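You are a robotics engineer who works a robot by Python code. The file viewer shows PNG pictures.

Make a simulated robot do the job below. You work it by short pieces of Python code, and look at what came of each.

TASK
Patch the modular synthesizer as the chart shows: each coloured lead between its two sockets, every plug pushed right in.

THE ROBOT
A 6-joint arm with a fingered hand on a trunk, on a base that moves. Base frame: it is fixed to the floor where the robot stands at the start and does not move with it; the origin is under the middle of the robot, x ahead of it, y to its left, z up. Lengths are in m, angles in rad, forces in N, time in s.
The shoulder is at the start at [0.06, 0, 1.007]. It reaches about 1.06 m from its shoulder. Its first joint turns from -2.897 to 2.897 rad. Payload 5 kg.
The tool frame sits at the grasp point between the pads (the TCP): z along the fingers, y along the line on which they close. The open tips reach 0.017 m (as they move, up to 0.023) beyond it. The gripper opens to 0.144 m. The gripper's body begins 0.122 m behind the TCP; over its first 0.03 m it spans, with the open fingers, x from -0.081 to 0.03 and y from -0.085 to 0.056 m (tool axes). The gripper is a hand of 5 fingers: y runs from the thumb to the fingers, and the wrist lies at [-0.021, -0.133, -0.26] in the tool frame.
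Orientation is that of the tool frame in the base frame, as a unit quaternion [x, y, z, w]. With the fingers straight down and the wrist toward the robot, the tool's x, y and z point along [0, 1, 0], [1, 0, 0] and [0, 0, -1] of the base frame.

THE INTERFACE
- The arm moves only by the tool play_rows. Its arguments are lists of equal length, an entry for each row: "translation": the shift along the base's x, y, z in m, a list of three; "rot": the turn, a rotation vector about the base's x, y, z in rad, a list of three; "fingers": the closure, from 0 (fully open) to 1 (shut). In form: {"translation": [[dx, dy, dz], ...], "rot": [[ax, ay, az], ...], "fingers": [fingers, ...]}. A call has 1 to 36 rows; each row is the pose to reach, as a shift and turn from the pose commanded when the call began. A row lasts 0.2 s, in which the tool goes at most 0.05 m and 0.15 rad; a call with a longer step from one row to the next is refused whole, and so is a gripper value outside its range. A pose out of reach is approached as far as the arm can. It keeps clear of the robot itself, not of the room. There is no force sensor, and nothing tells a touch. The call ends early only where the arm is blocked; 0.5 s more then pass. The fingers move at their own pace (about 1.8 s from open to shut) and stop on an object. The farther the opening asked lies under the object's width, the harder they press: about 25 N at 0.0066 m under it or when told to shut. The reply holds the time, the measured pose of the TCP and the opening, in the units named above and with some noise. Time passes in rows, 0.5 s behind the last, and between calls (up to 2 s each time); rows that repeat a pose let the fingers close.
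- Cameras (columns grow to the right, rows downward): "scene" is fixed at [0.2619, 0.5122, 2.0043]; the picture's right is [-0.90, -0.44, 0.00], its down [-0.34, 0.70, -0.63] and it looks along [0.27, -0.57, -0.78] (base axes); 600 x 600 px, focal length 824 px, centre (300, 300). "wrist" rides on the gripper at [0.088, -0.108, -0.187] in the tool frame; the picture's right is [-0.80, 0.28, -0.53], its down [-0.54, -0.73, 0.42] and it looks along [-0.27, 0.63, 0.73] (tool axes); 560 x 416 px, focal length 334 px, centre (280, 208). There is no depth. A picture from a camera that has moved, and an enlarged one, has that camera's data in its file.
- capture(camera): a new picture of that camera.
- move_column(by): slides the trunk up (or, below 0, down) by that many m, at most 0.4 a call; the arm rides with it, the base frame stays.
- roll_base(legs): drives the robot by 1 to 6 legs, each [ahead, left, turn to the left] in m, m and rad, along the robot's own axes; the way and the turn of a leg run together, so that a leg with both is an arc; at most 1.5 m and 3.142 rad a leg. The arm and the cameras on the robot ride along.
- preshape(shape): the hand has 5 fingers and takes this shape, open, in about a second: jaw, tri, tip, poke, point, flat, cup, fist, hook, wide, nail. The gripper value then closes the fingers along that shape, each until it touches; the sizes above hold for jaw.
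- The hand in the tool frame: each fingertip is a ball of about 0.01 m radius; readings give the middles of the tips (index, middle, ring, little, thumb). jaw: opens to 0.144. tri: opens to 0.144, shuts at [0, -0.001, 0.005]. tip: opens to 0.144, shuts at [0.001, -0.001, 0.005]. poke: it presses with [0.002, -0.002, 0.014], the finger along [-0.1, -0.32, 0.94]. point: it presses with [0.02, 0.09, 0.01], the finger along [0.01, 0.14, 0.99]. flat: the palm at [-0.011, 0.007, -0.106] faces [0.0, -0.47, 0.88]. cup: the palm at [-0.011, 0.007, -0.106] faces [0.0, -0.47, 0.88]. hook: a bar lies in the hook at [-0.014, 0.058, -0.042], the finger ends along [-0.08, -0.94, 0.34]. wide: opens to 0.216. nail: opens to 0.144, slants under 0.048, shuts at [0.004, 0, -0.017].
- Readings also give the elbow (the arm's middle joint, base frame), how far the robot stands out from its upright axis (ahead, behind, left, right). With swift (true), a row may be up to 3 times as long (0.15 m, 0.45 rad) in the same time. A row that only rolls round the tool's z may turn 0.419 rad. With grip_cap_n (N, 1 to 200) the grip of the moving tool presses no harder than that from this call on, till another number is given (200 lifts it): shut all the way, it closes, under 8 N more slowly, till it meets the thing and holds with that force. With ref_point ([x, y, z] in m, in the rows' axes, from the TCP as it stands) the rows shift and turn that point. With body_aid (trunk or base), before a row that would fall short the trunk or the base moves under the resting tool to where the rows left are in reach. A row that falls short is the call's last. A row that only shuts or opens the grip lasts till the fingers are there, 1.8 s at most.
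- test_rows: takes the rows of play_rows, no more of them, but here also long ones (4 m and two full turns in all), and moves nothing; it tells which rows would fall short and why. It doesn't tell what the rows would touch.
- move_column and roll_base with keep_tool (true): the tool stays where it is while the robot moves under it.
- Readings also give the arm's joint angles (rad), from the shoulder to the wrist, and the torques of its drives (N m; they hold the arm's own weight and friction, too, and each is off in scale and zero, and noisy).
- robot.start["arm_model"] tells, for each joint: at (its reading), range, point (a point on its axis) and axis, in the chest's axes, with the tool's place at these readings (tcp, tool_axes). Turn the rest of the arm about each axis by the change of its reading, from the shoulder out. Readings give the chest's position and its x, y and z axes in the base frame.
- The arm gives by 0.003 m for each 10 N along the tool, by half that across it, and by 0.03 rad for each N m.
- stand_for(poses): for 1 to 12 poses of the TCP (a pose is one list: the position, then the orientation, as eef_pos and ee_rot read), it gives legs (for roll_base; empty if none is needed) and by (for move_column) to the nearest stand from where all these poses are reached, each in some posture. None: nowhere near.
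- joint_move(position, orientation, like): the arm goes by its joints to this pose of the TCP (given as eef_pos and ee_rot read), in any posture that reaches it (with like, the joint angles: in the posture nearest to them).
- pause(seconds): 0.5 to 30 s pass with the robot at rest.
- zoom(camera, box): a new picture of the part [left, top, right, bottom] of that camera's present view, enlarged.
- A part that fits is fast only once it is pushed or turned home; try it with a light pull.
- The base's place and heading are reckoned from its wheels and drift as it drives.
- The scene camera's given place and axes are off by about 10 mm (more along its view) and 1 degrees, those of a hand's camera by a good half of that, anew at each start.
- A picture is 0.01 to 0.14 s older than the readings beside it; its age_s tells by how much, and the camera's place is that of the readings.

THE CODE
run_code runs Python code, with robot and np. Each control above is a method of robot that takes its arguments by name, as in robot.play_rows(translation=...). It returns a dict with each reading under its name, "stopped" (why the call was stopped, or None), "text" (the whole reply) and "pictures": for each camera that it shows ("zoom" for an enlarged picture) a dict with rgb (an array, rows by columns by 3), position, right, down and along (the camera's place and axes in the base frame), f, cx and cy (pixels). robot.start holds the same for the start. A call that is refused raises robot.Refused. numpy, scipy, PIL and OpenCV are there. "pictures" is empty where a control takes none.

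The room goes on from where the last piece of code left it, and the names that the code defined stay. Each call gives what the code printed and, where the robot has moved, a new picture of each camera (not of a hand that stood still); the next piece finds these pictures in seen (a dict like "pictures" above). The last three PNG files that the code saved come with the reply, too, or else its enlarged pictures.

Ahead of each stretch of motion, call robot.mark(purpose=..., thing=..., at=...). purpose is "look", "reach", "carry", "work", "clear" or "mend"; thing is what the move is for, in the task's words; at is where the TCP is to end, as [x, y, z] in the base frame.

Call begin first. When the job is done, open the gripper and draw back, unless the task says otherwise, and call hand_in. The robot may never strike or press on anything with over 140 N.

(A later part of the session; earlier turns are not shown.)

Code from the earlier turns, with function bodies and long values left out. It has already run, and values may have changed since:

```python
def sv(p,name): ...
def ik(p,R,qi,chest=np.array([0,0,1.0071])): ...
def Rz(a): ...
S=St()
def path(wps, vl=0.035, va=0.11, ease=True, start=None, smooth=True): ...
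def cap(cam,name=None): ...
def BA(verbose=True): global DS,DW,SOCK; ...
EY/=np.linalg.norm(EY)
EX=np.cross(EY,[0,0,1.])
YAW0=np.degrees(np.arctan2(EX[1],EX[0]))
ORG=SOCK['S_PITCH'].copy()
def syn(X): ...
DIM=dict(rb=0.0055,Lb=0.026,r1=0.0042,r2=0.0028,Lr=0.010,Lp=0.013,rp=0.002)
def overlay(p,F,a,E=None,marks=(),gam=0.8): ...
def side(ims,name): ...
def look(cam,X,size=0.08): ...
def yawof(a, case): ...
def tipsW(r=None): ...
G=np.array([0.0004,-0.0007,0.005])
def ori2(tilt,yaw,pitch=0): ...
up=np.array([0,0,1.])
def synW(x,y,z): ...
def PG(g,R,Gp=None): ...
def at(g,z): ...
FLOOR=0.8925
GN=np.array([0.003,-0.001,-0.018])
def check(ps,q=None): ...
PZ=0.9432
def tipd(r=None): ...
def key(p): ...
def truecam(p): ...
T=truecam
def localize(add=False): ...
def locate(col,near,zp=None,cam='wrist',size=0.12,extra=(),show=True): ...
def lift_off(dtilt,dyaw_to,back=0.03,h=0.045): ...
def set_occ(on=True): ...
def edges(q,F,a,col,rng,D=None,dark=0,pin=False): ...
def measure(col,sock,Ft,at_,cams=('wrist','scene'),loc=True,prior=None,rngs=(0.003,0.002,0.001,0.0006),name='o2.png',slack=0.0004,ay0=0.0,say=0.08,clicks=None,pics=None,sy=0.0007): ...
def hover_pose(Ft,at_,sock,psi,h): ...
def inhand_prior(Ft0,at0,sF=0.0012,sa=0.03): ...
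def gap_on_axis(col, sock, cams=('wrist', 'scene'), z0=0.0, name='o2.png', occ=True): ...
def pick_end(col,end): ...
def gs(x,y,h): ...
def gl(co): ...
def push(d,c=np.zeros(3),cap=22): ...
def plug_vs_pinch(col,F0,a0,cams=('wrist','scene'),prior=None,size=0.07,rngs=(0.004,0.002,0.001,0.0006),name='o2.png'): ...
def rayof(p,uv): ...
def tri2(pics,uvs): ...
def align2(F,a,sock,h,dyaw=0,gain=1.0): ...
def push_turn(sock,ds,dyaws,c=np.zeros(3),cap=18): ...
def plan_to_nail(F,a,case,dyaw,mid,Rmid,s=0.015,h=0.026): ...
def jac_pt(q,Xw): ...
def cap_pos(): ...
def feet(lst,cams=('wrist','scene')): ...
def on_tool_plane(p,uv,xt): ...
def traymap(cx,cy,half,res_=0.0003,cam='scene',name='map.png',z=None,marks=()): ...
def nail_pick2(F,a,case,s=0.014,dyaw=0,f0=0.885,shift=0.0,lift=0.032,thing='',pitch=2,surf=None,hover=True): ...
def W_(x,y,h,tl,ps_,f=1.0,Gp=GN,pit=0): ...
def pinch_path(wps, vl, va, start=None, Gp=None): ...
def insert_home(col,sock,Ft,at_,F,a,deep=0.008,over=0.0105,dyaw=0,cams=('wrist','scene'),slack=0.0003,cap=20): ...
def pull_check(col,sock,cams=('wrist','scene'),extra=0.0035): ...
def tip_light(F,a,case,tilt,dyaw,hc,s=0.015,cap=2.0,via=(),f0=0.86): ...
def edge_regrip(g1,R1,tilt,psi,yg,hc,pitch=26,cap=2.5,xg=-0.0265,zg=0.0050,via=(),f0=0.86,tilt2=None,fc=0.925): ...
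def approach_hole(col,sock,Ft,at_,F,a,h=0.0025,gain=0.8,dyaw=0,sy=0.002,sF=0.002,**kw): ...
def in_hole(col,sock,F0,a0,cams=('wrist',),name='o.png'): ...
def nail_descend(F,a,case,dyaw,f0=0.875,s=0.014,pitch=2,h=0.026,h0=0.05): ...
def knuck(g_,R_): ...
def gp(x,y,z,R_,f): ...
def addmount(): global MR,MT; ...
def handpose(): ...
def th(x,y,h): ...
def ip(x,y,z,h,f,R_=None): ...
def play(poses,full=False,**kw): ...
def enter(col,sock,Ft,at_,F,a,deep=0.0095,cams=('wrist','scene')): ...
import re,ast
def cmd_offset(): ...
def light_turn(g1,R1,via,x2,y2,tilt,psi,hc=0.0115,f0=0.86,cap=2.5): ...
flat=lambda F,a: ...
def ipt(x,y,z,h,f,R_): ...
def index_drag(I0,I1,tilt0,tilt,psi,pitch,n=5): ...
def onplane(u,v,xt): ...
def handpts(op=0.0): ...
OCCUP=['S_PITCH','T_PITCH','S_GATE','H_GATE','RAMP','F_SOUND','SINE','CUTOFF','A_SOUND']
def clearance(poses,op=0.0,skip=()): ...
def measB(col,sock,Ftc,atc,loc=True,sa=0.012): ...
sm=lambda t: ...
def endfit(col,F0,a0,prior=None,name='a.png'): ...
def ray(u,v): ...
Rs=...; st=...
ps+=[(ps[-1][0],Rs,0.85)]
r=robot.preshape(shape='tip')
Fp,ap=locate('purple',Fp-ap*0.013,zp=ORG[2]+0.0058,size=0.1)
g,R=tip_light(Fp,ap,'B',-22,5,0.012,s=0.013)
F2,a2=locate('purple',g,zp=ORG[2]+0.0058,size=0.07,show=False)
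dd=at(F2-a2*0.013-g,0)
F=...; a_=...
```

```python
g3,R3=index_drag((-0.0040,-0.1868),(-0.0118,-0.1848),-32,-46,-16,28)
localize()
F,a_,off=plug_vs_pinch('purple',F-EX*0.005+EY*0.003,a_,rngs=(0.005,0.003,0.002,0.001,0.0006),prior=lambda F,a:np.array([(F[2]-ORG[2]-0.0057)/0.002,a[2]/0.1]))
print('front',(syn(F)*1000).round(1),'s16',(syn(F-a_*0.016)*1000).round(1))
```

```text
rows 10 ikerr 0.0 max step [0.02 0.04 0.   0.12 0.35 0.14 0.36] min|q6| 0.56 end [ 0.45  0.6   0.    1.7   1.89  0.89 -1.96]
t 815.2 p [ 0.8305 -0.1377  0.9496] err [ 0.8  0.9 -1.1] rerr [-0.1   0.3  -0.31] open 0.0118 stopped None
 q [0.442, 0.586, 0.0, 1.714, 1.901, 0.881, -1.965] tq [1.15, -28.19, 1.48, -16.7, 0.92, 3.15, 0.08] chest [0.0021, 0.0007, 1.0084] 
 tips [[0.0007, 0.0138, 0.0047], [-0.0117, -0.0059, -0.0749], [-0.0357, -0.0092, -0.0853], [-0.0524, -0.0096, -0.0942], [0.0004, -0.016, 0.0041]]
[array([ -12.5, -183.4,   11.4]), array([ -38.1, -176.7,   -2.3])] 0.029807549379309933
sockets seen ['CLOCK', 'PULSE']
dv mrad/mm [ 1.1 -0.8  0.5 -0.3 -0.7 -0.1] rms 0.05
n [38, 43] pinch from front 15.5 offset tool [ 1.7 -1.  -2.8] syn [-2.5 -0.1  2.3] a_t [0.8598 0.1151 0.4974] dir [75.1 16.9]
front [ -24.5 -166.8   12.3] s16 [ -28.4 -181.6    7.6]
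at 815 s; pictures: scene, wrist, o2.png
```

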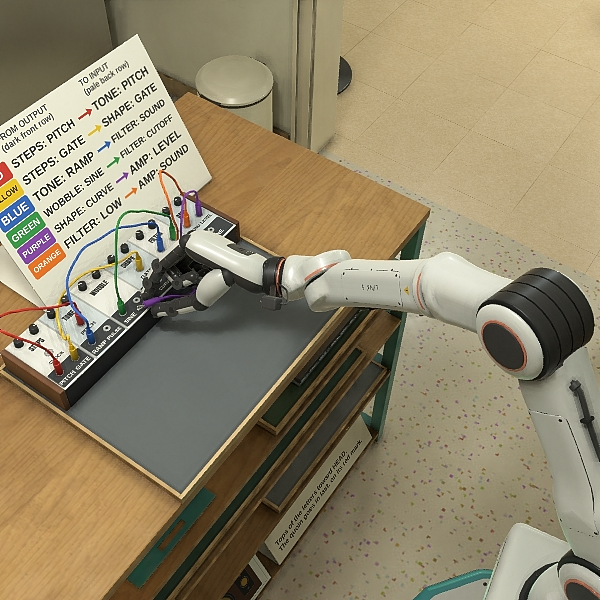

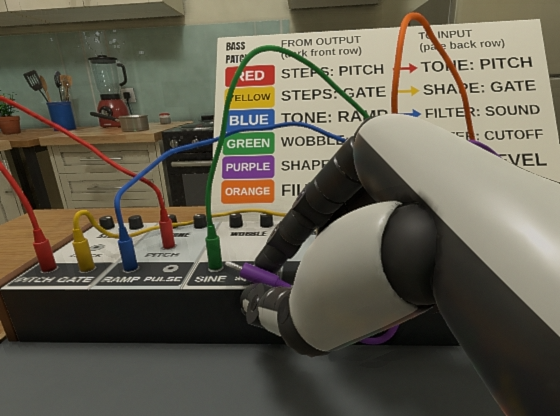

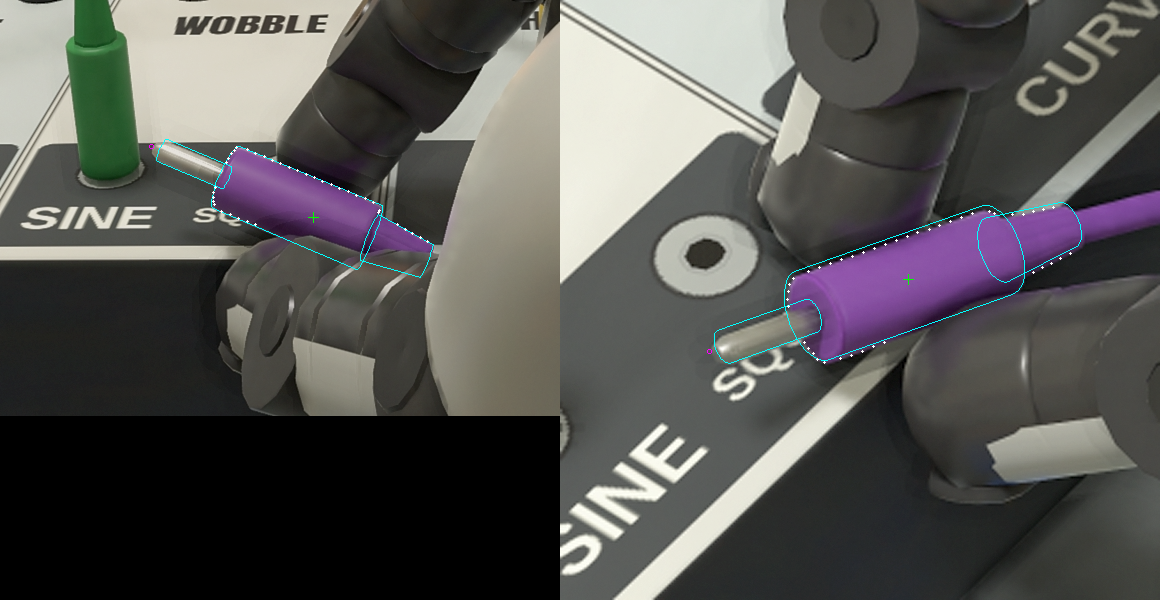

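```python
sh=-EX*0.0010+up*0.0027-at(a_,0)*0.0008;p0=S.p.copy()
play([(p0+sh*0.5,R3,0.90),(p0+sh,R3,0.90),(p0+sh,R3,0.90),(p0+sh,R3,1.0),(p0+sh,R3,1.0)],True,grip_cap_n=8);g3=S.p+R3@G;print(tipd())
F,a_,off=plug_vs_pinch('purple',F,a_,rngs=(0.004,0.003,0.002,0.001,0.0006))
```

```text
t 816.7 p [ 0.8277 -0.1378  0.9529] err [-0.7  1.4 -0.5] rerr [-0.1   0.3  -0.31] open 0.0094 stopped None
 q [0.443, 0.579, 0.0, 1.719, 1.897, 0.88, -1.962] tq [1.22, -29.14, 1.56, -16.83, 1.08, 3.11, 0.03] chest [0.0021, 0.0007, 1.0084] 
 tips [[0.0021, 0.0123, 0.0042], [-0.0116, -0.0053, -0.0712], [-0.0347, -0.0106, -0.0816], [-0.051, -0.0112, -0.0915], [0.0, -0.0149, 0.0036]]
0.02728754294545407
n [35, 36] pinch from front 15.3 offset tool [ 0.9 -0.4 -3.6] syn [-2.3 -1.4  2.6] a_t [0.964  0.1386 0.227 ] dir [82.1 32.3]
at 817 s; pictures: scene, wrist, o2.png
```

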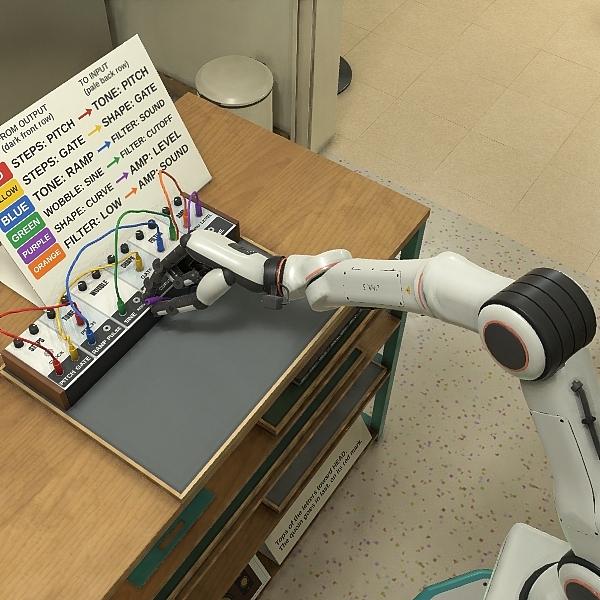

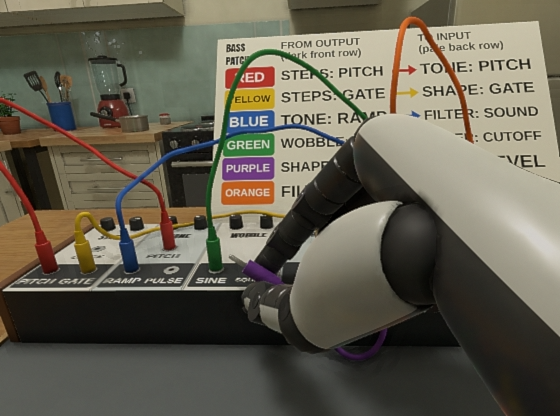

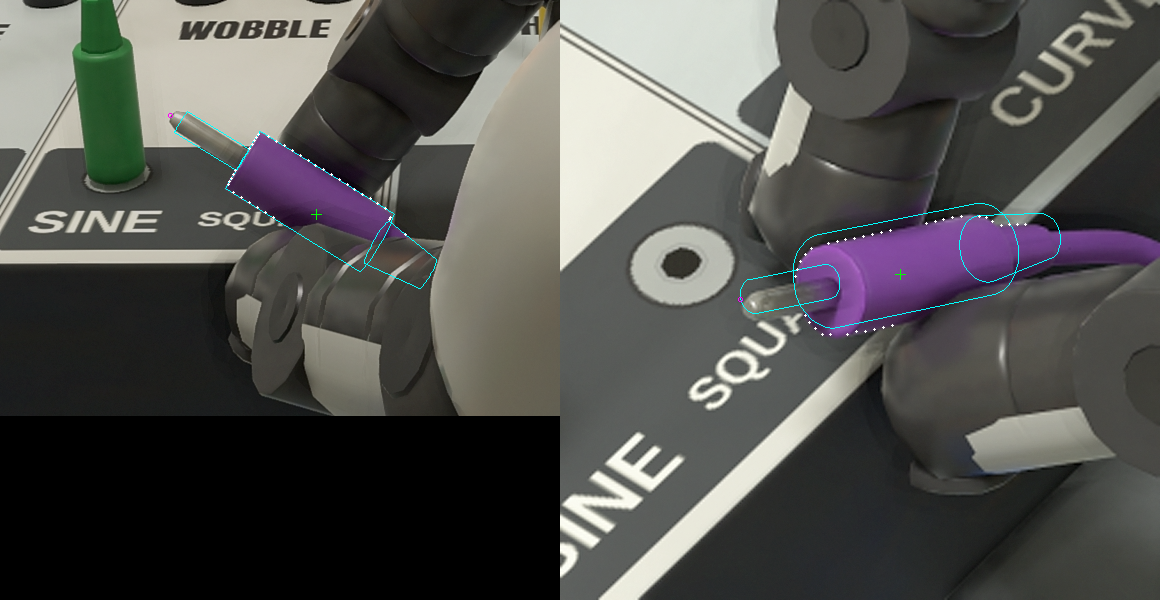

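```python
robot.mark(purpose='mend',thing='purple plug: lay it level on the panel edge and grip again',at=PG(at(synW(-0.0245,-0.183,0),PZ+0.006),R3).tolist())
Rl=ori2(-26,YAW0-21,8)
ps=pinch_path([(synW(-0.025,-0.182,0.016),ori2(-38,YAW0-18,20),1.0),(synW(-0.0165,-0.185,0.0165),ori2(-28,YAW0-21,10),1.0),(synW(-0.0155,-0.185,0.0132),Rl,1.0)],0.006,0.10)
ps+=[(ps[-1][0],Rl,0.87)]
check(ps);print(clearance(ps,7));play(ps,True)
print([(syn(t)*1000).round(1) for t in tipsW()],tipd())
Fp,ap=locate('purple',synW(-0.016,-0.183,0),zp=ORG[2]+0.0058,size=0.07,show=False)
localize()
F,a_,off=plug_vs_pinch('purple',Fp,ap,rngs=(0.004,0.003,0.002,0.001,0.0006))
print('front',(syn(F)*1000).round(1),'rear',(syn(F-a_*0.026)*1000).round(1))
```

```text
rows 9 ikerr 0.0 max step [0.02 0.03 0.   0.06 0.41 0.14 0.44] min|q6| 0.35 end [ 0.3   0.52  0.    1.47  0.54  0.39 -0.29]
{}
t 819.9 p [ 0.8396 -0.1425  0.9608] err [-0.5  0.7  1.1] rerr [ 0.06  0.34 -0.27] open 0.0174 stopped None
 q [0.302, 0.513, 0.0, 1.477, 0.52, 0.387, -0.26] tq [1.19, -29.1, 1.5, -18.87, 0.31, -1.91, 0.1] chest [0.0023, 0.0009, 1.0084] 
 tips [[0.0009, 0.0191, 0.0062], [-0.0123, -0.0059, -0.067], [-0.0347, -0.0104, -0.0785], [-0.0523, -0.0114, -0.0896], [0.0001, -0.0201, 0.005]]
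[array([   2.7, -190.6,   16.1]), array([ -34.1, -177.7,   11.6])] 0.0392265216403392
purple centre [  -5.7 -183.6    6. ] dir [-156.5   -0.2] n 36
sockets seen ['PULSE']
n [17, 18] pinch from front 10.0 offset tool [-0.   0.3  1.7] syn [ 0.8  0.5 -1.5] a_t [-0.8471 -0.5253  0.0807] dir [-143.7  -30.5]
front [ -21.8 -189.5    7.4] rear [  -3.7 -176.3   20.6]
at 820 s; pictures: scene, wrist, o2.png
```

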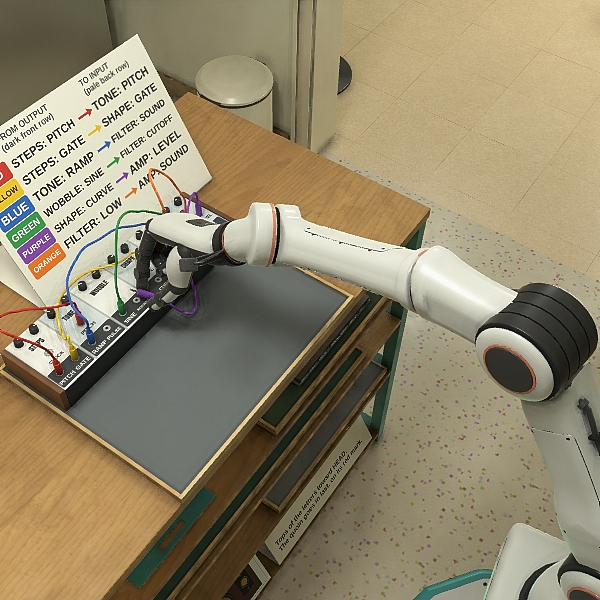

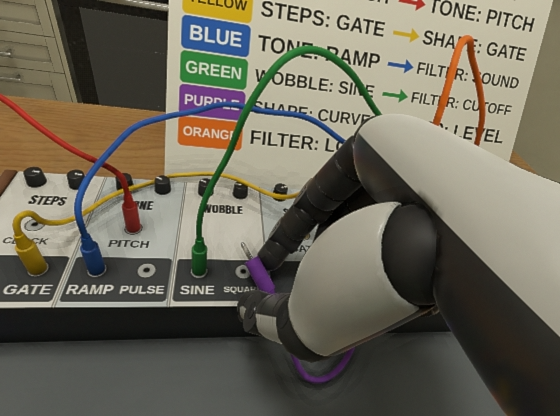

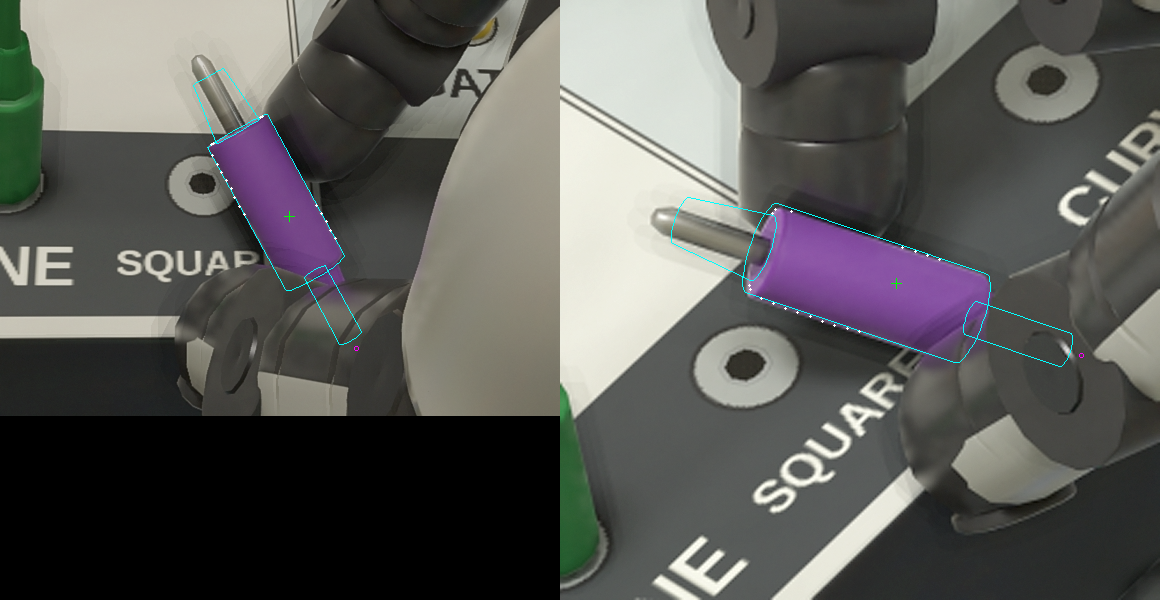

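```python
Fr,ar=F-a_*0.026,-a_
g=S.p+S.R@G;R5=ori2(-26,YAW0-27,8);g5=g+ar*0.002+off*0.7
ps=[(PG(g5,R5),R5,0.90),(PG(g5,R5),R5,1.0),(PG(g5,R5),R5,1.0)]
play(ps,True,grip_cap_n=3.5);print(tipd())
localize()
F,a_,off=plug_vs_pinch('purple',Fr+EY*0.003-EX*0.003,Rz(18)@ar,rngs=(0.005,0.004,0.003,0.002,0.001,0.0006))
print('front',(syn(F)*1000).round(1),'rear',(syn(F-a_*0.026)*1000).round(1))
```

```text
t 821.7 p [ 0.8419 -0.1422  0.9599] err [-0.  -0.2  0.2] rerr [-0.25  0.22 -0.32] open 0.0053 stopped None
 q [0.264, 0.496, 0.0, 1.504, 0.237, 0.307, 0.138] tq [1.2, -29.02, 1.39, -18.73, -0.02, -2.59, 0.13] chest [0.0022, 0.0009, 1.0084] 
 tips [[0.0018, 0.0102, 0.0068], [-0.0118, -0.0049, -0.0714], [-0.0351, -0.0098, -0.0818], [-0.0519, -0.0118, -0.091], [-0.0003, -0.0181, 0.0052]]
0.028422878109016336
sockets seen ['PULSE']
n [31, 29] pinch from front 18.0 offset tool [ 1.4 -6.4 -1.2] syn [-5.5  3.7  0.8] a_t [0.976  0.2178 0.0086] dir [52.6 26.2]
front [  -8.1 -166.2   21.5] rear [ -22.3 -184.7   10. ]
at 822 s; pictures: scene, wrist, o2.png
```

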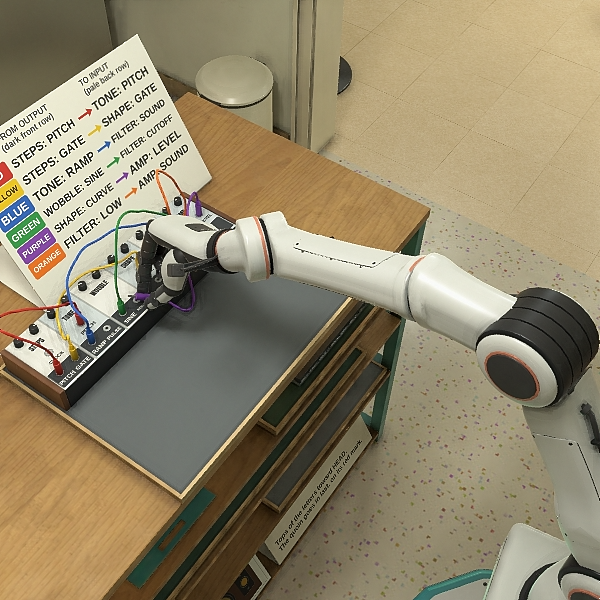

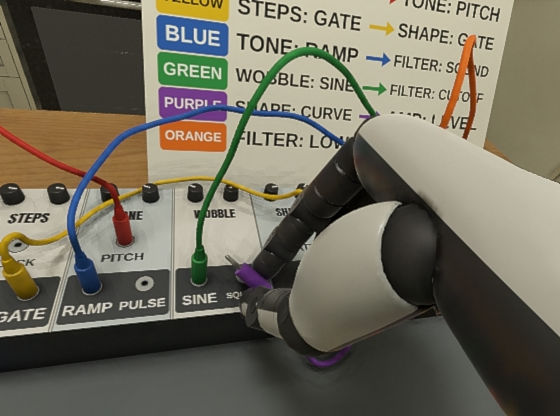

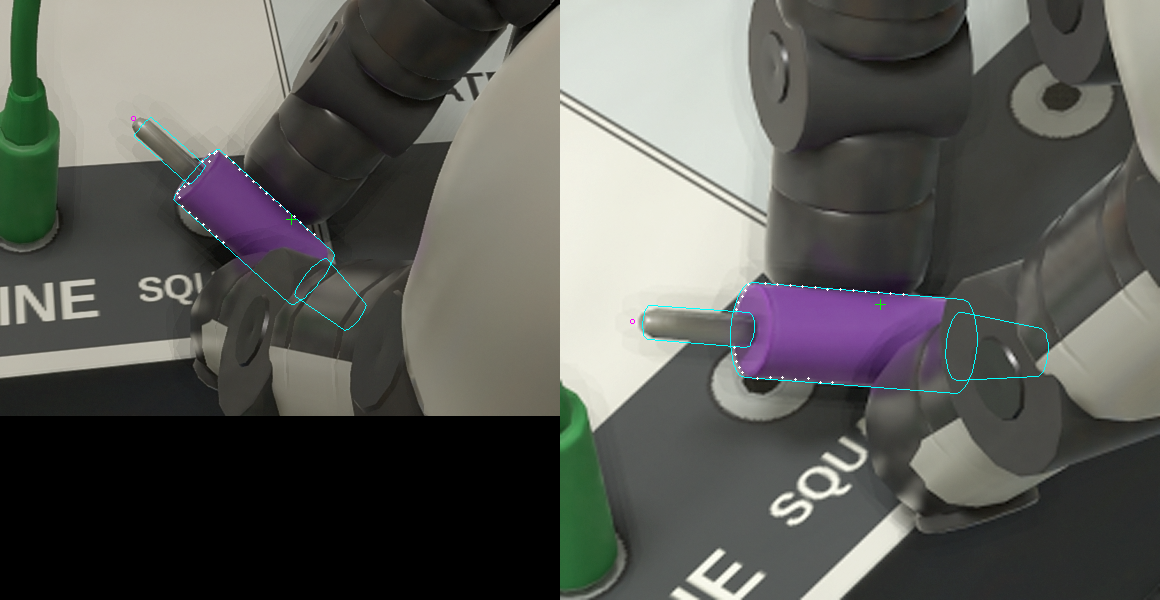

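```python
def tips_now():
    r=robot.test_rows(translation=[[0,0,0]],rot=[[0,0,0]],fingers=[float(S.f)])
    tp=np.array(ast.literal_eval(re.search(r'frame\): (\[\[.*\]\])',r['text']).group(1)));return (tp-S.p)@S.R
tn=tips_now();print(tn[0],tn[4])
Pn,Rn=handpose();Gp=Rn.T@(F-a_*0.0185-Pn);print('Gp',Gp)
for pe in (3,8):
    wps=[(synW(-0.020,-0.180,0.0160),ori2(-28,YAW0-12,17),1.0),(synW(-0.0252,-0.180,0.0130),ori2(-32,YAW0+pe-4,27),1.0),(synW(-0.0256,-0.180,0.0088),ori2(-39,YAW0+pe,28),1.0),(synW(-0.0256,-0.180,0.0056),ori2(-48,YAW0+pe,28),1.0)]
    ps=pinch_path(wps,0.004,0.085,Gp=Gp);check(ps);print(pe,clearance(ps,1))
    P_,r_=handpts(1);W=ps[-1][0]+P_@ps[-1][1].T;print('lowest over tray',((W[:,2]-r_).min()-FLOOR)*1000)
```

```text
[0.0013 0.0101 0.0063] [-0.0002 -0.0184  0.0056]
Gp [ 0.0014 -0.0072  0.0038]
rows 13 ikerr 0.0 max step [0.03 0.06 0.   0.06 0.31 0.12 0.38] min|q6| 0.3 end [ 0.52  0.83  0.    1.31  1.33  1.24 -1.73]
3 {'LOW': -13}
lowest over tray 40.50645958247989
rows 14 ikerr 0.0 max step [0.03 0.06 0.   0.07 0.31 0.12 0.38] min|q6| 0.3 end [ 0.53  0.9   0.    1.18  1.22  1.34 -1.69]
8 {'H_GATE': 20, 'F_SOUND': 11, 'CUTOFF': 12, 'LOW': -11}
lowest over tray 40.50645958247989
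at 822 s; pictures: scene, wrist
```

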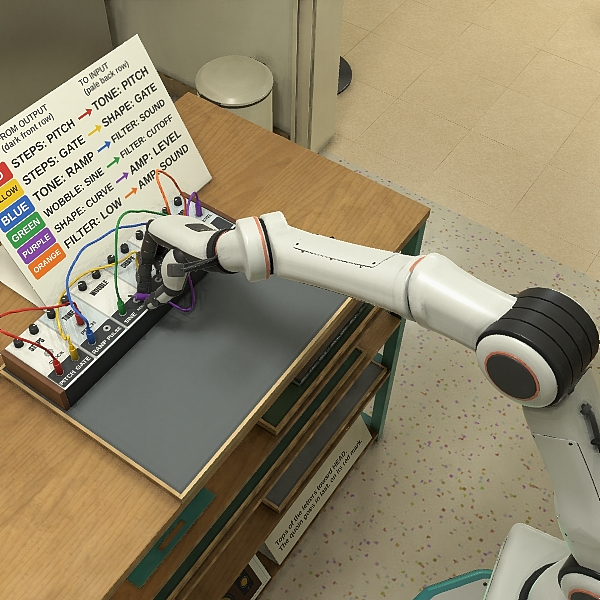

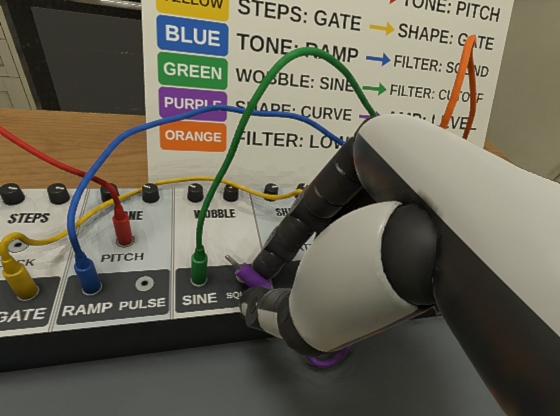

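```python
Gp=np.array([0.0010,-0.0048,0.0045])
for y in (-0.180,-0.170,-0.164):
  for tl in (-40,-46,-52):
    out=[]
    for pe in (-12,-8,-4,0,4):
        R_=ori2(tl,YAW0+pe,29);c=clearance([(synW(-0.0256,y,0.0056)-R_@Gp,R_,1)],0)
        out.append((pe,c.get('LOW',20),c.get('SINE',20)))
    print(y,tl,out)
for y in (-0.312,-0.33):
    for pe in (0,6):
        R_=ori2(-48,YAW0+pe,28);P_=synW(-0.0256,y,0.0056)-R_@Gp;q_,e=ik(P_,R_,np.array([0.6,0.85,0,1.3,1.3,1.2,-1.7]));print(y,pe,clearance([(P_,R_,1)],0),q_.round(2),e)
```

```text
-0.18 -40 [(-12, 16, 20), (-8, 10, 20), (-4, 3, 20), (0, -3, 20), (4, -8, 20)]
-0.18 -46 [(-12, 11, 20), (-8, 5, 20), (-4, -2, 20), (0, -9, 20), (4, -13, 20)]
-0.18 -52 [(-12, 7, 20), (-8, 0, 20), (-4, -7, 20), (0, -13, 20), (4, -13, 20)]
-0.17 -40 [(-12, 19, 19), (-8, 12, 18), (-4, 6, 17), (0, 0, 16), (4, -3, 15)]
-0.17 -46 [(-12, 13, 19), (-8, 6, 18), (-4, -2, 17), (0, -9, 16), (4, -13, 15)]
-0.17 -52 [(-12, 8, 19), (-8, 1, 18), (-4, -7, 17), (0, -14, 16), (4, -15, 15)]
-0.164 -40 [(-12, 20, 13), (-8, 15, 12), (-4, 8, 11), (0, 3, 10), (4, 0, 10)]
-0.164 -46 [(-12, 14, 13), (-8, 7, 12), (-4, 0, 11), (0, -6, 10), (4, -9, 10)]
-0.164 -52 [(-12, 9, 13), (-8, 1, 12), (-4, -7, 11), (0, -15, 10), (4, -15, 10)]
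-0.312 0 {'LOW': 18} [ 0.7   0.96  0.    1.07  1.17  1.37 -1.65] 3.947927734211603e-11
-0.312 6 {'LOW': 16, 'LEVEL': 19} [ 0.7   1.08  0.    0.86  1.05  1.5  -1.6 ] 7.365229602339783e-11
-0.33 0 {} [ 0.72  1.    0.    1.01  1.14  1.39 -1.63] 3.497681390129155e-09
-0.33 6 {} [ 0.72  1.12  0.    0.78  1.02  1.53 -1.58] 1.5418182715388408e-08
at 822 s; pictures: none, as the robot has not moved
```

```python
for ps_,tl in ((-17,-44),(-20,-44),(-23,-44),(-20,-40)):
    wps=[(synW(-0.015,-0.181,0.0140),ori2(-32,YAW0+ps_-5,8),1.0),(synW(-0.0165,-0.180,0.0112),ori2(tl+4,YAW0+ps_-3,10),1.0),(synW(-0.0215,-0.176,0.0085),ori2(tl+1,YAW0+ps_,16),1.0),(synW(-0.0238,-0.173,0.0060),ori2(tl,YAW0+ps_+2,20),1.0)]
    ps=pinch_path(wps,0.004,0.085,Gp=Gp);check(ps);print(ps_,tl,clearance(ps,0),[clearance([p_],0).get('LOW') for p_ in ps])
```

```text
rows 9 ikerr 0.0 max step [0.03 0.02 0.   0.03 0.25 0.07 0.28] min|q6| 0.31 end [ 0.43  0.59  0.    1.62  1.68  0.74 -1.61]
-17 -44 {'LOW': 11} [None, None, 16, 13, 11, 12, 13, 13, 13]
rows 9 ikerr 0.0 max step [0.03 0.01 0.   0.03 0.31 0.07 0.31] min|q6| 0.31 end [ 0.41  0.56  0.    1.66  1.79  0.69 -1.66]
-20 -44 {'LOW': 14} [None, None, 19, 15, 14, 15, 17, 18, 19]
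rows 8 ikerr 0.0 max step [0.03 0.01 0.   0.04 0.44 0.09 0.43] min|q6| 0.28 end [ 0.39  0.54  0.    1.7   1.9   0.63 -1.71]
-23 -44 {'LOW': 16} [None, None, 20, 16, 18, None, None, None]
rows 8 ikerr 0.0 max step [0.03 0.01 0.   0.04 0.33 0.07 0.34] min|q6| 0.31 end [ 0.39  0.53  0.    1.67  1.8   0.59 -1.65]
-20 -40 {'LOW': 17} [None, None, 19, 17, 19, None, None, None]
at 822 s; pictures: none, as the robot has not moved
```

```python
ps_,tl=-15,-46
wps=[(synW(-0.015,-0.181,0.0140),ori2(-32,YAW0+ps_-6,8),1.0),(synW(-0.0165,-0.180,0.0112),ori2(tl+5,YAW0+ps_-3,10),1.0),(synW(-0.0215,-0.176,0.0083),ori2(tl+1,YAW0+ps_,16),1.0),(synW(-0.0238,-0.173,0.0056),ori2(tl,YAW0+ps_+1,20),1.0)]
ps=pinch_path(wps,0.0035,0.075,Gp=Gp);check(ps);print(clearance(ps,0))
play(ps,True,grip_cap_n=3.5);print(tipd(),[(syn(t)*1000).round(1) for t in tipsW()])
localize()
a0=Rz(YAW0+68)@np.array([np.cos(0.2),0,np.sin(0.2)]);F0=synW(-0.0238,-0.173,0.007)+a0*0.0185
F,a_,off=plug_vs_pinch('purple',F0,a0,rngs=(0.005,0.004,0.003,0.002,0.001,0.0006))
print('front',(syn(F)*1000).round(1),'rear',(syn(F-a_*0.026)*1000).round(1))
```

```text
rows 10 ikerr 0.0 max step [0.03 0.02 0.   0.03 0.23 0.07 0.26] min|q6| 0.31 end [ 0.44  0.61  0.    1.6   1.65  0.8  -1.61]
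{'LOW': 8}
t 824.0 p [ 0.8369 -0.1385  0.9564] err [ 0.2 -5.6  4.8] rerr [-0.31  0.25 -0.75] open 0.0053 stopped None
 q [0.443, 0.597, 0.0, 1.602, 1.646, 0.789, -1.597] tq [-1.98, -22.57, 1.39, -12.54, 0.06, 1.38, -0.2] chest [-0.0, -0.0008, 1.0079] 
 tips [[0.0023, 0.0129, 0.0069], [-0.0122, -0.0038, -0.077], [-0.0353, -0.0093, -0.0873], [-0.0518, -0.0097, -0.0945], [0.0014, -0.0132, 0.0026]]
0.026467149449836865 [array([  -5.7, -180.2,   15.7]), array([ -31.2, -177.4,    9. ])]
sockets seen ['CLOCK', 'PULSE']
dv mrad/mm [-0.5  0.7 -0.6  0.6  0.3  0.1] rms 0.1
n [37, 36] pinch from front 8.9 offset tool [13.3 -1.2  4.1] syn [-0.2 12.7  5.9] a_t [-0.2294  0.4304  0.873 ] dir [ 20.2 -35.5]
front [ -13.3 -164.7   13. ] rear [ -33.1 -172.    28.1]
at 824 s; pictures: scene, wrist, o2.png
```

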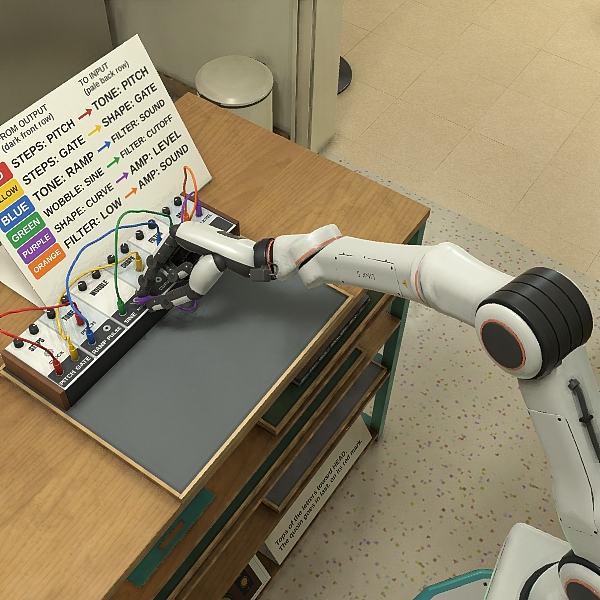

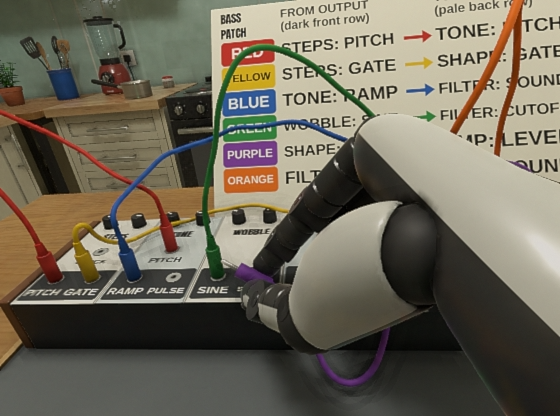

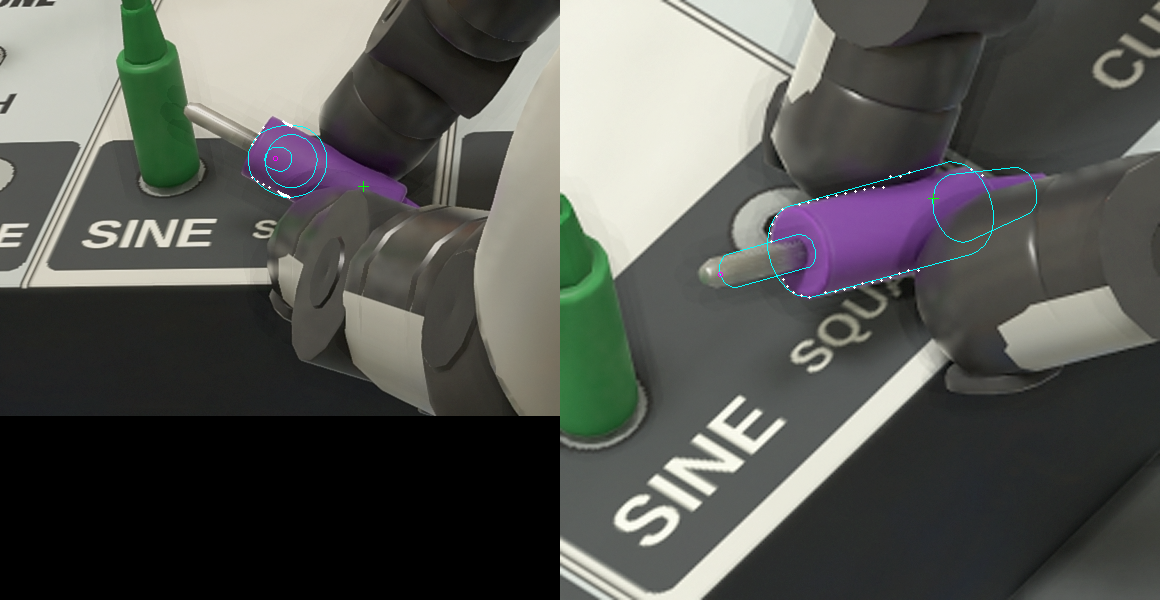

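```python
a0=Rz(YAW0+78)@np.array([np.cos(0.42),0,np.sin(0.42)]);Pn,Rn=handpose();F0=Pn+Rn@G+a0*0.0185+up*0.001
F,a_,off=plug_vs_pinch('purple',F0,a0,rngs=(0.003,0.002,0.001,0.0006))
print('front',(syn(F)*1000).round(1),'rear',(syn(F-a_*0.026)*1000).round(1),'pinch',(syn(Pn+Rn@G)*1000).round(1),'cmd',(syn(S.p+S.R@G)*1000).round(1))
```

```text
n [30, 37] pinch from front 19.3 offset tool [-0.8 -1.1  2.6] syn [ 0.1  1.3 -2.6] a_t [0.9325 0.13   0.3369] dir [77.  26.8]
front [ -15.9 -161.8   18.3] rear [ -21.1 -184.4    6.6] pinch [ -19.8 -179.9   12.2] cmd [ -19.8 -174.1    6.3]
at 824 s; pictures: o2.png
```

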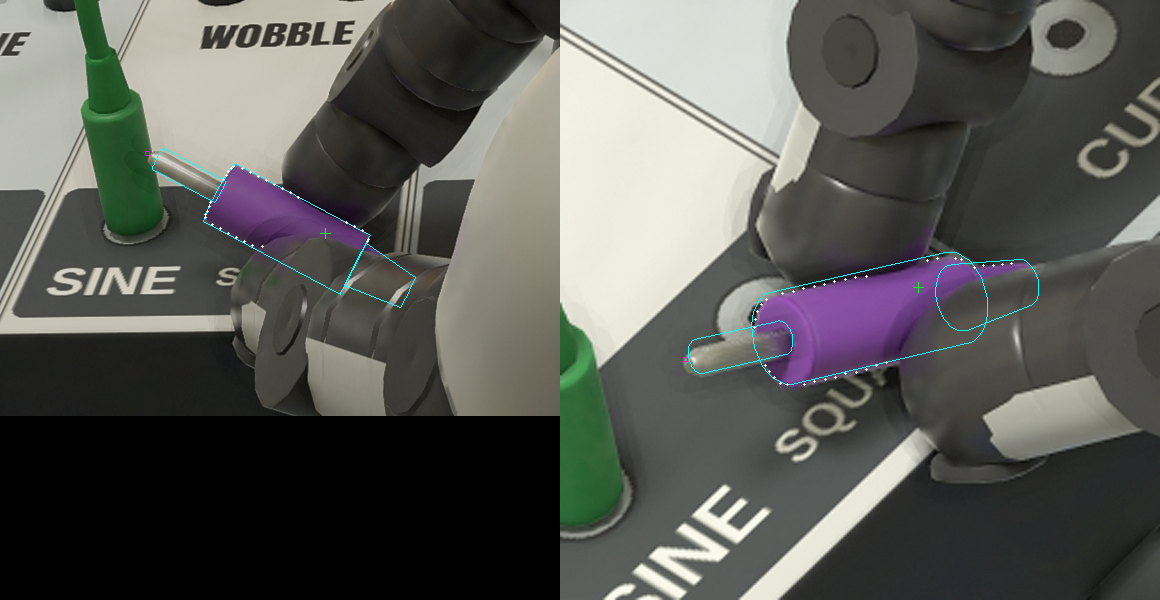

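```python
def gq(x,y,z,tl,ps_,pt,f=1.0):
    R_=ori2(tl,YAW0+ps_,pt);return (PG(synW(x,y,z),R_),R_,f)
ps=[gq(-0.0205,-0.1775,0.0120,-46,-14,20),gq(-0.0235,-0.1775,0.0120,-46,-14,21.5),gq(-0.0258,-0.1775,0.0106,-46,-14,23),gq(-0.0260,-0.1775,0.0088,-46,-14,24),gq(-0.0260,-0.1775,0.0072,-46,-14,24),gq(-0.0260,-0.1775,0.0066,-46,-14,24)]
check(ps);print(clearance(ps,0));play(ps,True,grip_cap_n=3.5);print(tipd(),[(syn(t)*1000).round(1) for t in tipsW()])
localize()
a0=Rz(YAW0+76)@np.array([np.cos(0.1),0,np.sin(0.1)]);Pn,Rn=handpose();F0=Pn+Rn@G+a0*0.0185-up*0.001
F,a_,off=plug_vs_pinch('purple',F0,a0,rngs=(0.004,0.003,0.002,0.001,0.0006))
print('front',(syn(F)*1000).round(1),'rear',(syn(F-a_*0.026)*1000).round(1),'pinch',(syn(Pn+Rn@G)*1000).round(1))
```

```text
rows 6 ikerr 0.0 max step [0.   0.01 0.   0.03 0.04 0.02 0.07] min|q6| 0.79 end [ 0.45  0.6   0.    1.65  1.75  0.86 -1.78]
{'LOW': 11}
t 825.5 p [ 0.8318 -0.1346  0.9531] err [1.9 0.7 1.2] rerr [-0.17 -0.3  -0.06] open 0.0046 stopped None
 q [0.449, 0.595, 0.0, 1.658, 1.756, 0.859, -1.792] tq [1.84, -24.7, 1.41, -14.09, 0.41, 1.43, -0.22] chest [0.002, -0.0006, 1.0085] 
 tips [[0.0017, 0.0111, 0.0074], [-0.0122, -0.0038, -0.077], [-0.0353, -0.0093, -0.0873], [-0.0521, -0.0102, -0.095], [0.001, -0.0151, 0.0045]]
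0.026369300332014883 [array([ -12.8, -176.7,   12. ]), array([ -37.2, -173.2,    2.6])]
sockets seen ['CLOCK', 'PULSE']
dv mrad/mm [ 0.4 -0.2  0.7 -0.2 -0.1 -0.1] rms 0.17
n [39, 39] pinch from front 20.3 offset tool [-1.3 -2.   2.1] syn [-0.7  0.8 -3. ] a_t [ 0.8776 -0.056   0.476 ] dir [86.3 14.5]
front [ -24.8 -156.9   11.2] rear [ -26.4 -182.     4.7] pinch [ -25.4 -177.4    9.1]
at 825 s; pictures: scene, wrist, o2.png
```

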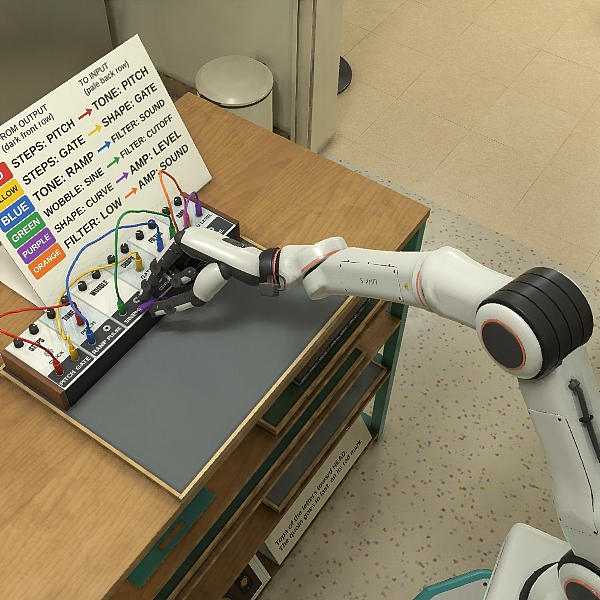

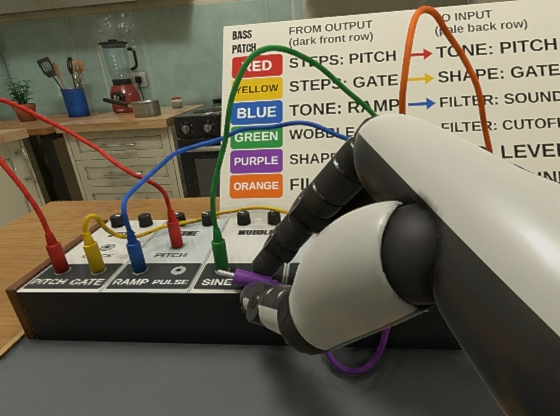

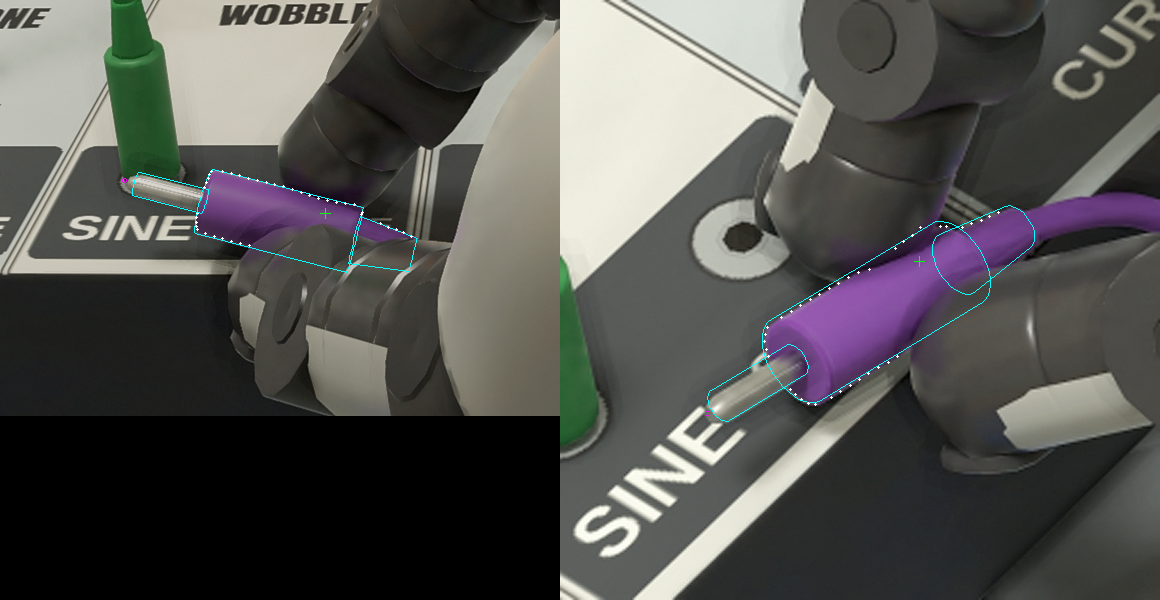

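```python
def panel_clear(p_,R_,op=0):
    P,r=handpts(op);W=np.array([syn(x) for x in p_+P@R_.T])
    d=np.hypot(np.maximum(-0.028-W[:,0],0),np.maximum(W[:,2],0))-r
    far=np.linalg.norm(P-G,axis=1)>0.035
    return round(d[far].min()*1000),round(((W[:,2]-r).min()+0.05)*1000)
qn=np.array(S.last['joint angles'])
for tl in (-46,-54,-58,-62):
    for ps_,pt in ((-14,24),(-18,25)):
        p_,R_,_=gq(-0.026,-0.1775,0.0072,tl,ps_,pt);print(tl,ps_,pt,clearance([(p_,R_,1)]),panel_clear(p_,R_),ik(p_,R_,qn)[0].round(2))
```

```text
-46 -14 24 {'LOW': 18} (14, 42) [ 0.45  0.6   0.    1.65  1.74  0.86 -1.78]
-46 -18 25 {} (16, 42) [ 0.43  0.57  0.    1.71  1.91  0.81 -1.88]
-54 -14 24 {'LOW': 10} (1, 42) [ 0.49  0.68  0.    1.6   1.69  1.03 -1.77]
-54 -18 25 {'LOW': 17} (3, 42) [ 0.47  0.64  0.    1.67  1.83  0.99 -1.86]
-58 -14 24 {'LOW': 6} (-5, 42) [ 0.5   0.72  0.    1.57  1.67  1.12 -1.77]
-58 -18 25 {'LOW': 14} (-3, 42) [ 0.48  0.68  0.    1.64  1.8   1.08 -1.85]
-62 -14 24 {'LOW': 4} (-11, 35) [ 0.51  0.76  0.    1.54  1.64  1.2  -1.77]
-62 -18 25 {'LOW': 11} (-9, 35) [ 0.49  0.73  0.    1.61  1.77  1.16 -1.85]
at 825 s; pictures: none, as the robot has not moved
```

```python
ps=[gq(-0.0259,-0.1775,0.0068,-49,-15.5,24.5),gq(-0.0258,-0.1775,0.0068,-52,-17,25),gq(-0.0258,-0.1775,0.0068,-54.5,-18,25.5)]
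play(ps,True,grip_cap_n=3.5);print(tipd(),[(syn(t)*1000).round(1) for t in tipsW()])
localize()
F,a_,off=plug_vs_pinch('purple',F,Rz(-3)@a_,rngs=(0.004,0.003,0.002,0.001,0.0006))
print('front',(syn(F)*1000).round(1),'rear',(syn(F-a_*0.026)*1000).round(1))
```

```text
t 826.5 p [ 0.8316 -0.1369  0.9552] err [ 1.8 -1.2  3.6] rerr [-0.88  0.15 -0.28] open 0.0046 stopped None
 q [0.466, 0.634, 0.0, 1.677, 1.838, 0.993, -1.881] tq [1.57, -22.65, 1.47, -12.13, 0.43, 1.41, 0.27] chest [0.0018, -0.0007, 1.0085] 
 tips [[0.0017, 0.0111, 0.0074], [-0.0122, -0.0038, -0.077], [-0.0353, -0.0093, -0.0873], [-0.0525, -0.0089, -0.0952], [0.0008, -0.0148, 0.0039]]
0.026150908206026037 [array([ -12.7, -179.3,   15.2]), array([ -36.5, -175.1,    5.1])]
sockets seen ['CLOCK', 'PULSE']
dv mrad/mm [-0.2 -0.6  0.3 -0.1  0.2 -0.2] rms 0.13
n [36, 39] pinch from front 20.1 offset tool [-1.8 -2.3  3. ] syn [-0.2  1.5 -3.9] a_t [ 0.8798 -0.0589  0.4717] dir [87.  21.1]
front [ -25.3 -158.5   14.9] rear [ -26.5 -182.7    5.6]
at 826 s; pictures: scene, wrist, o2.png
```

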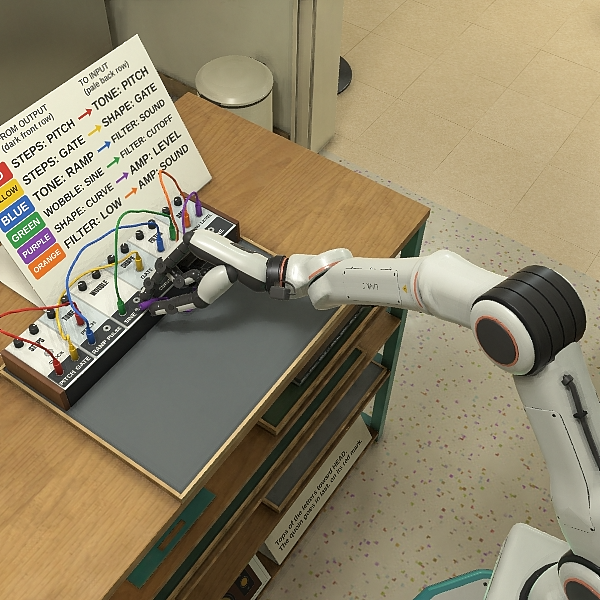

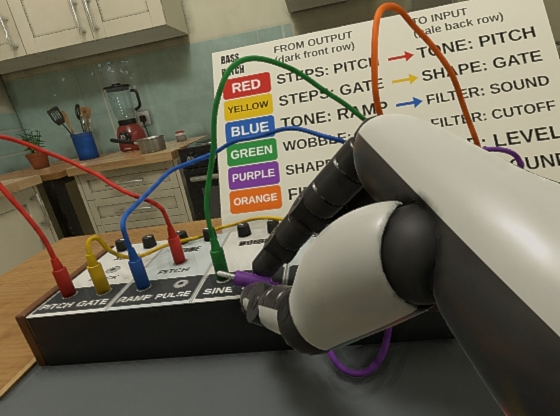

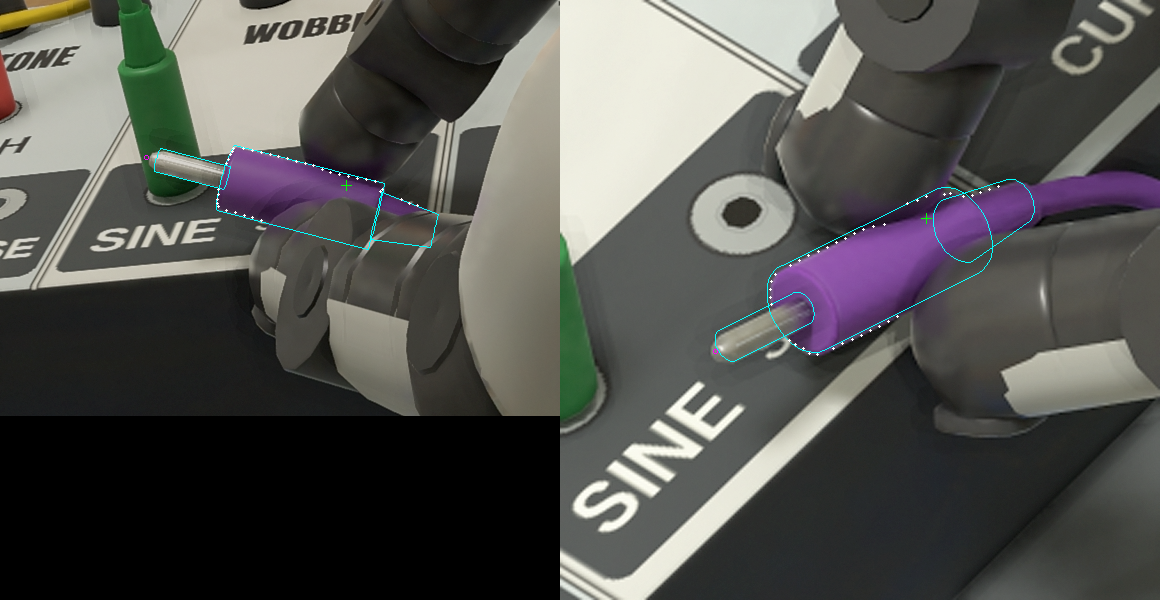

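```python
print(DIM,G,OCCUP,{k:(syn(v)*1000).round(1) for k,v in SOCK.items()})
print(S.last['joint angles'])
```

```text
{'rb': 0.00548, 'Lb': 0.026, 'r1': 0.00397, 'r2': 0.00279, 'Lr': 0.01, 'Lp': 0.014, 'rp': 0.002, 'bv': 0.0006} [ 0.0004 -0.0007  0.005 ] ['S_PITCH', 'T_PITCH', 'S_GATE', 'H_GATE', 'RAMP', 'F_SOUND', 'SINE', 'CUTOFF', 'A_SOUND', 'LOW', 'LEVEL'] {'S_PITCH': array([0., 0., 0.]), 'S_GATE': array([  0.1, -32.9,  -0. ]), 'CLOCK': array([ 39.9, -16.6,  -0. ]), 'RAMP': array([  0.1, -69.9,  -0.1]), 'PULSE': array([   0.1, -102.9,   -0.1]), 'T_PITCH': array([ 40. , -86.5,  -0. ]), 'SINE': array([   0.1, -139.9,   -0. ]), 'SQUARE': array([   0.1, -172.8,   -0. ]), 'H_GATE': array([  40. , -226.4,   -0. ]), 'LINE': array([   0. , -366.4,   -0. ]), 'LEVEL': array([  40. , -383. ,   -0.1]), 'A_SOUND': array([  40., -350.,   -0.]), 'CUTOFF': array([  40. , -312.9,   -0. ]), 'F_SOUND': array([  40. , -279.9,   -0. ]), 'HIGH': array([   0.1, -312.9,   -0. ]), 'LOW': array([   0.1, -279.8,   -0. ]), 'CURVE': array([   0.1, -226.3,   -0. ])}
[0.466, 0.634, 0.0, 1.677, 1.838, 0.993, -1.881]
at 826 s; pictures: none, as the robot has not moved
```

```python
Pn,Rn=handpose();m=Pn+Rn@G
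print(syn(m)*1000,tipd())
a1=look('wrist',m,0.12);a2=look('scene',m,0.25)
side([overlay(a1,None,None,None,[SOCK['CURVE']],gam=0.8),overlay(a2,None,None,None,[SOCK['CURVE']],gam=0.8)],'o.png')
sv(T(cap('scene')),'sc.png')
```

```text
[ -26.0514 -178.6748   11.6345] 0.026150908206026037
at 826 s; pictures: o.png, sc.png
```

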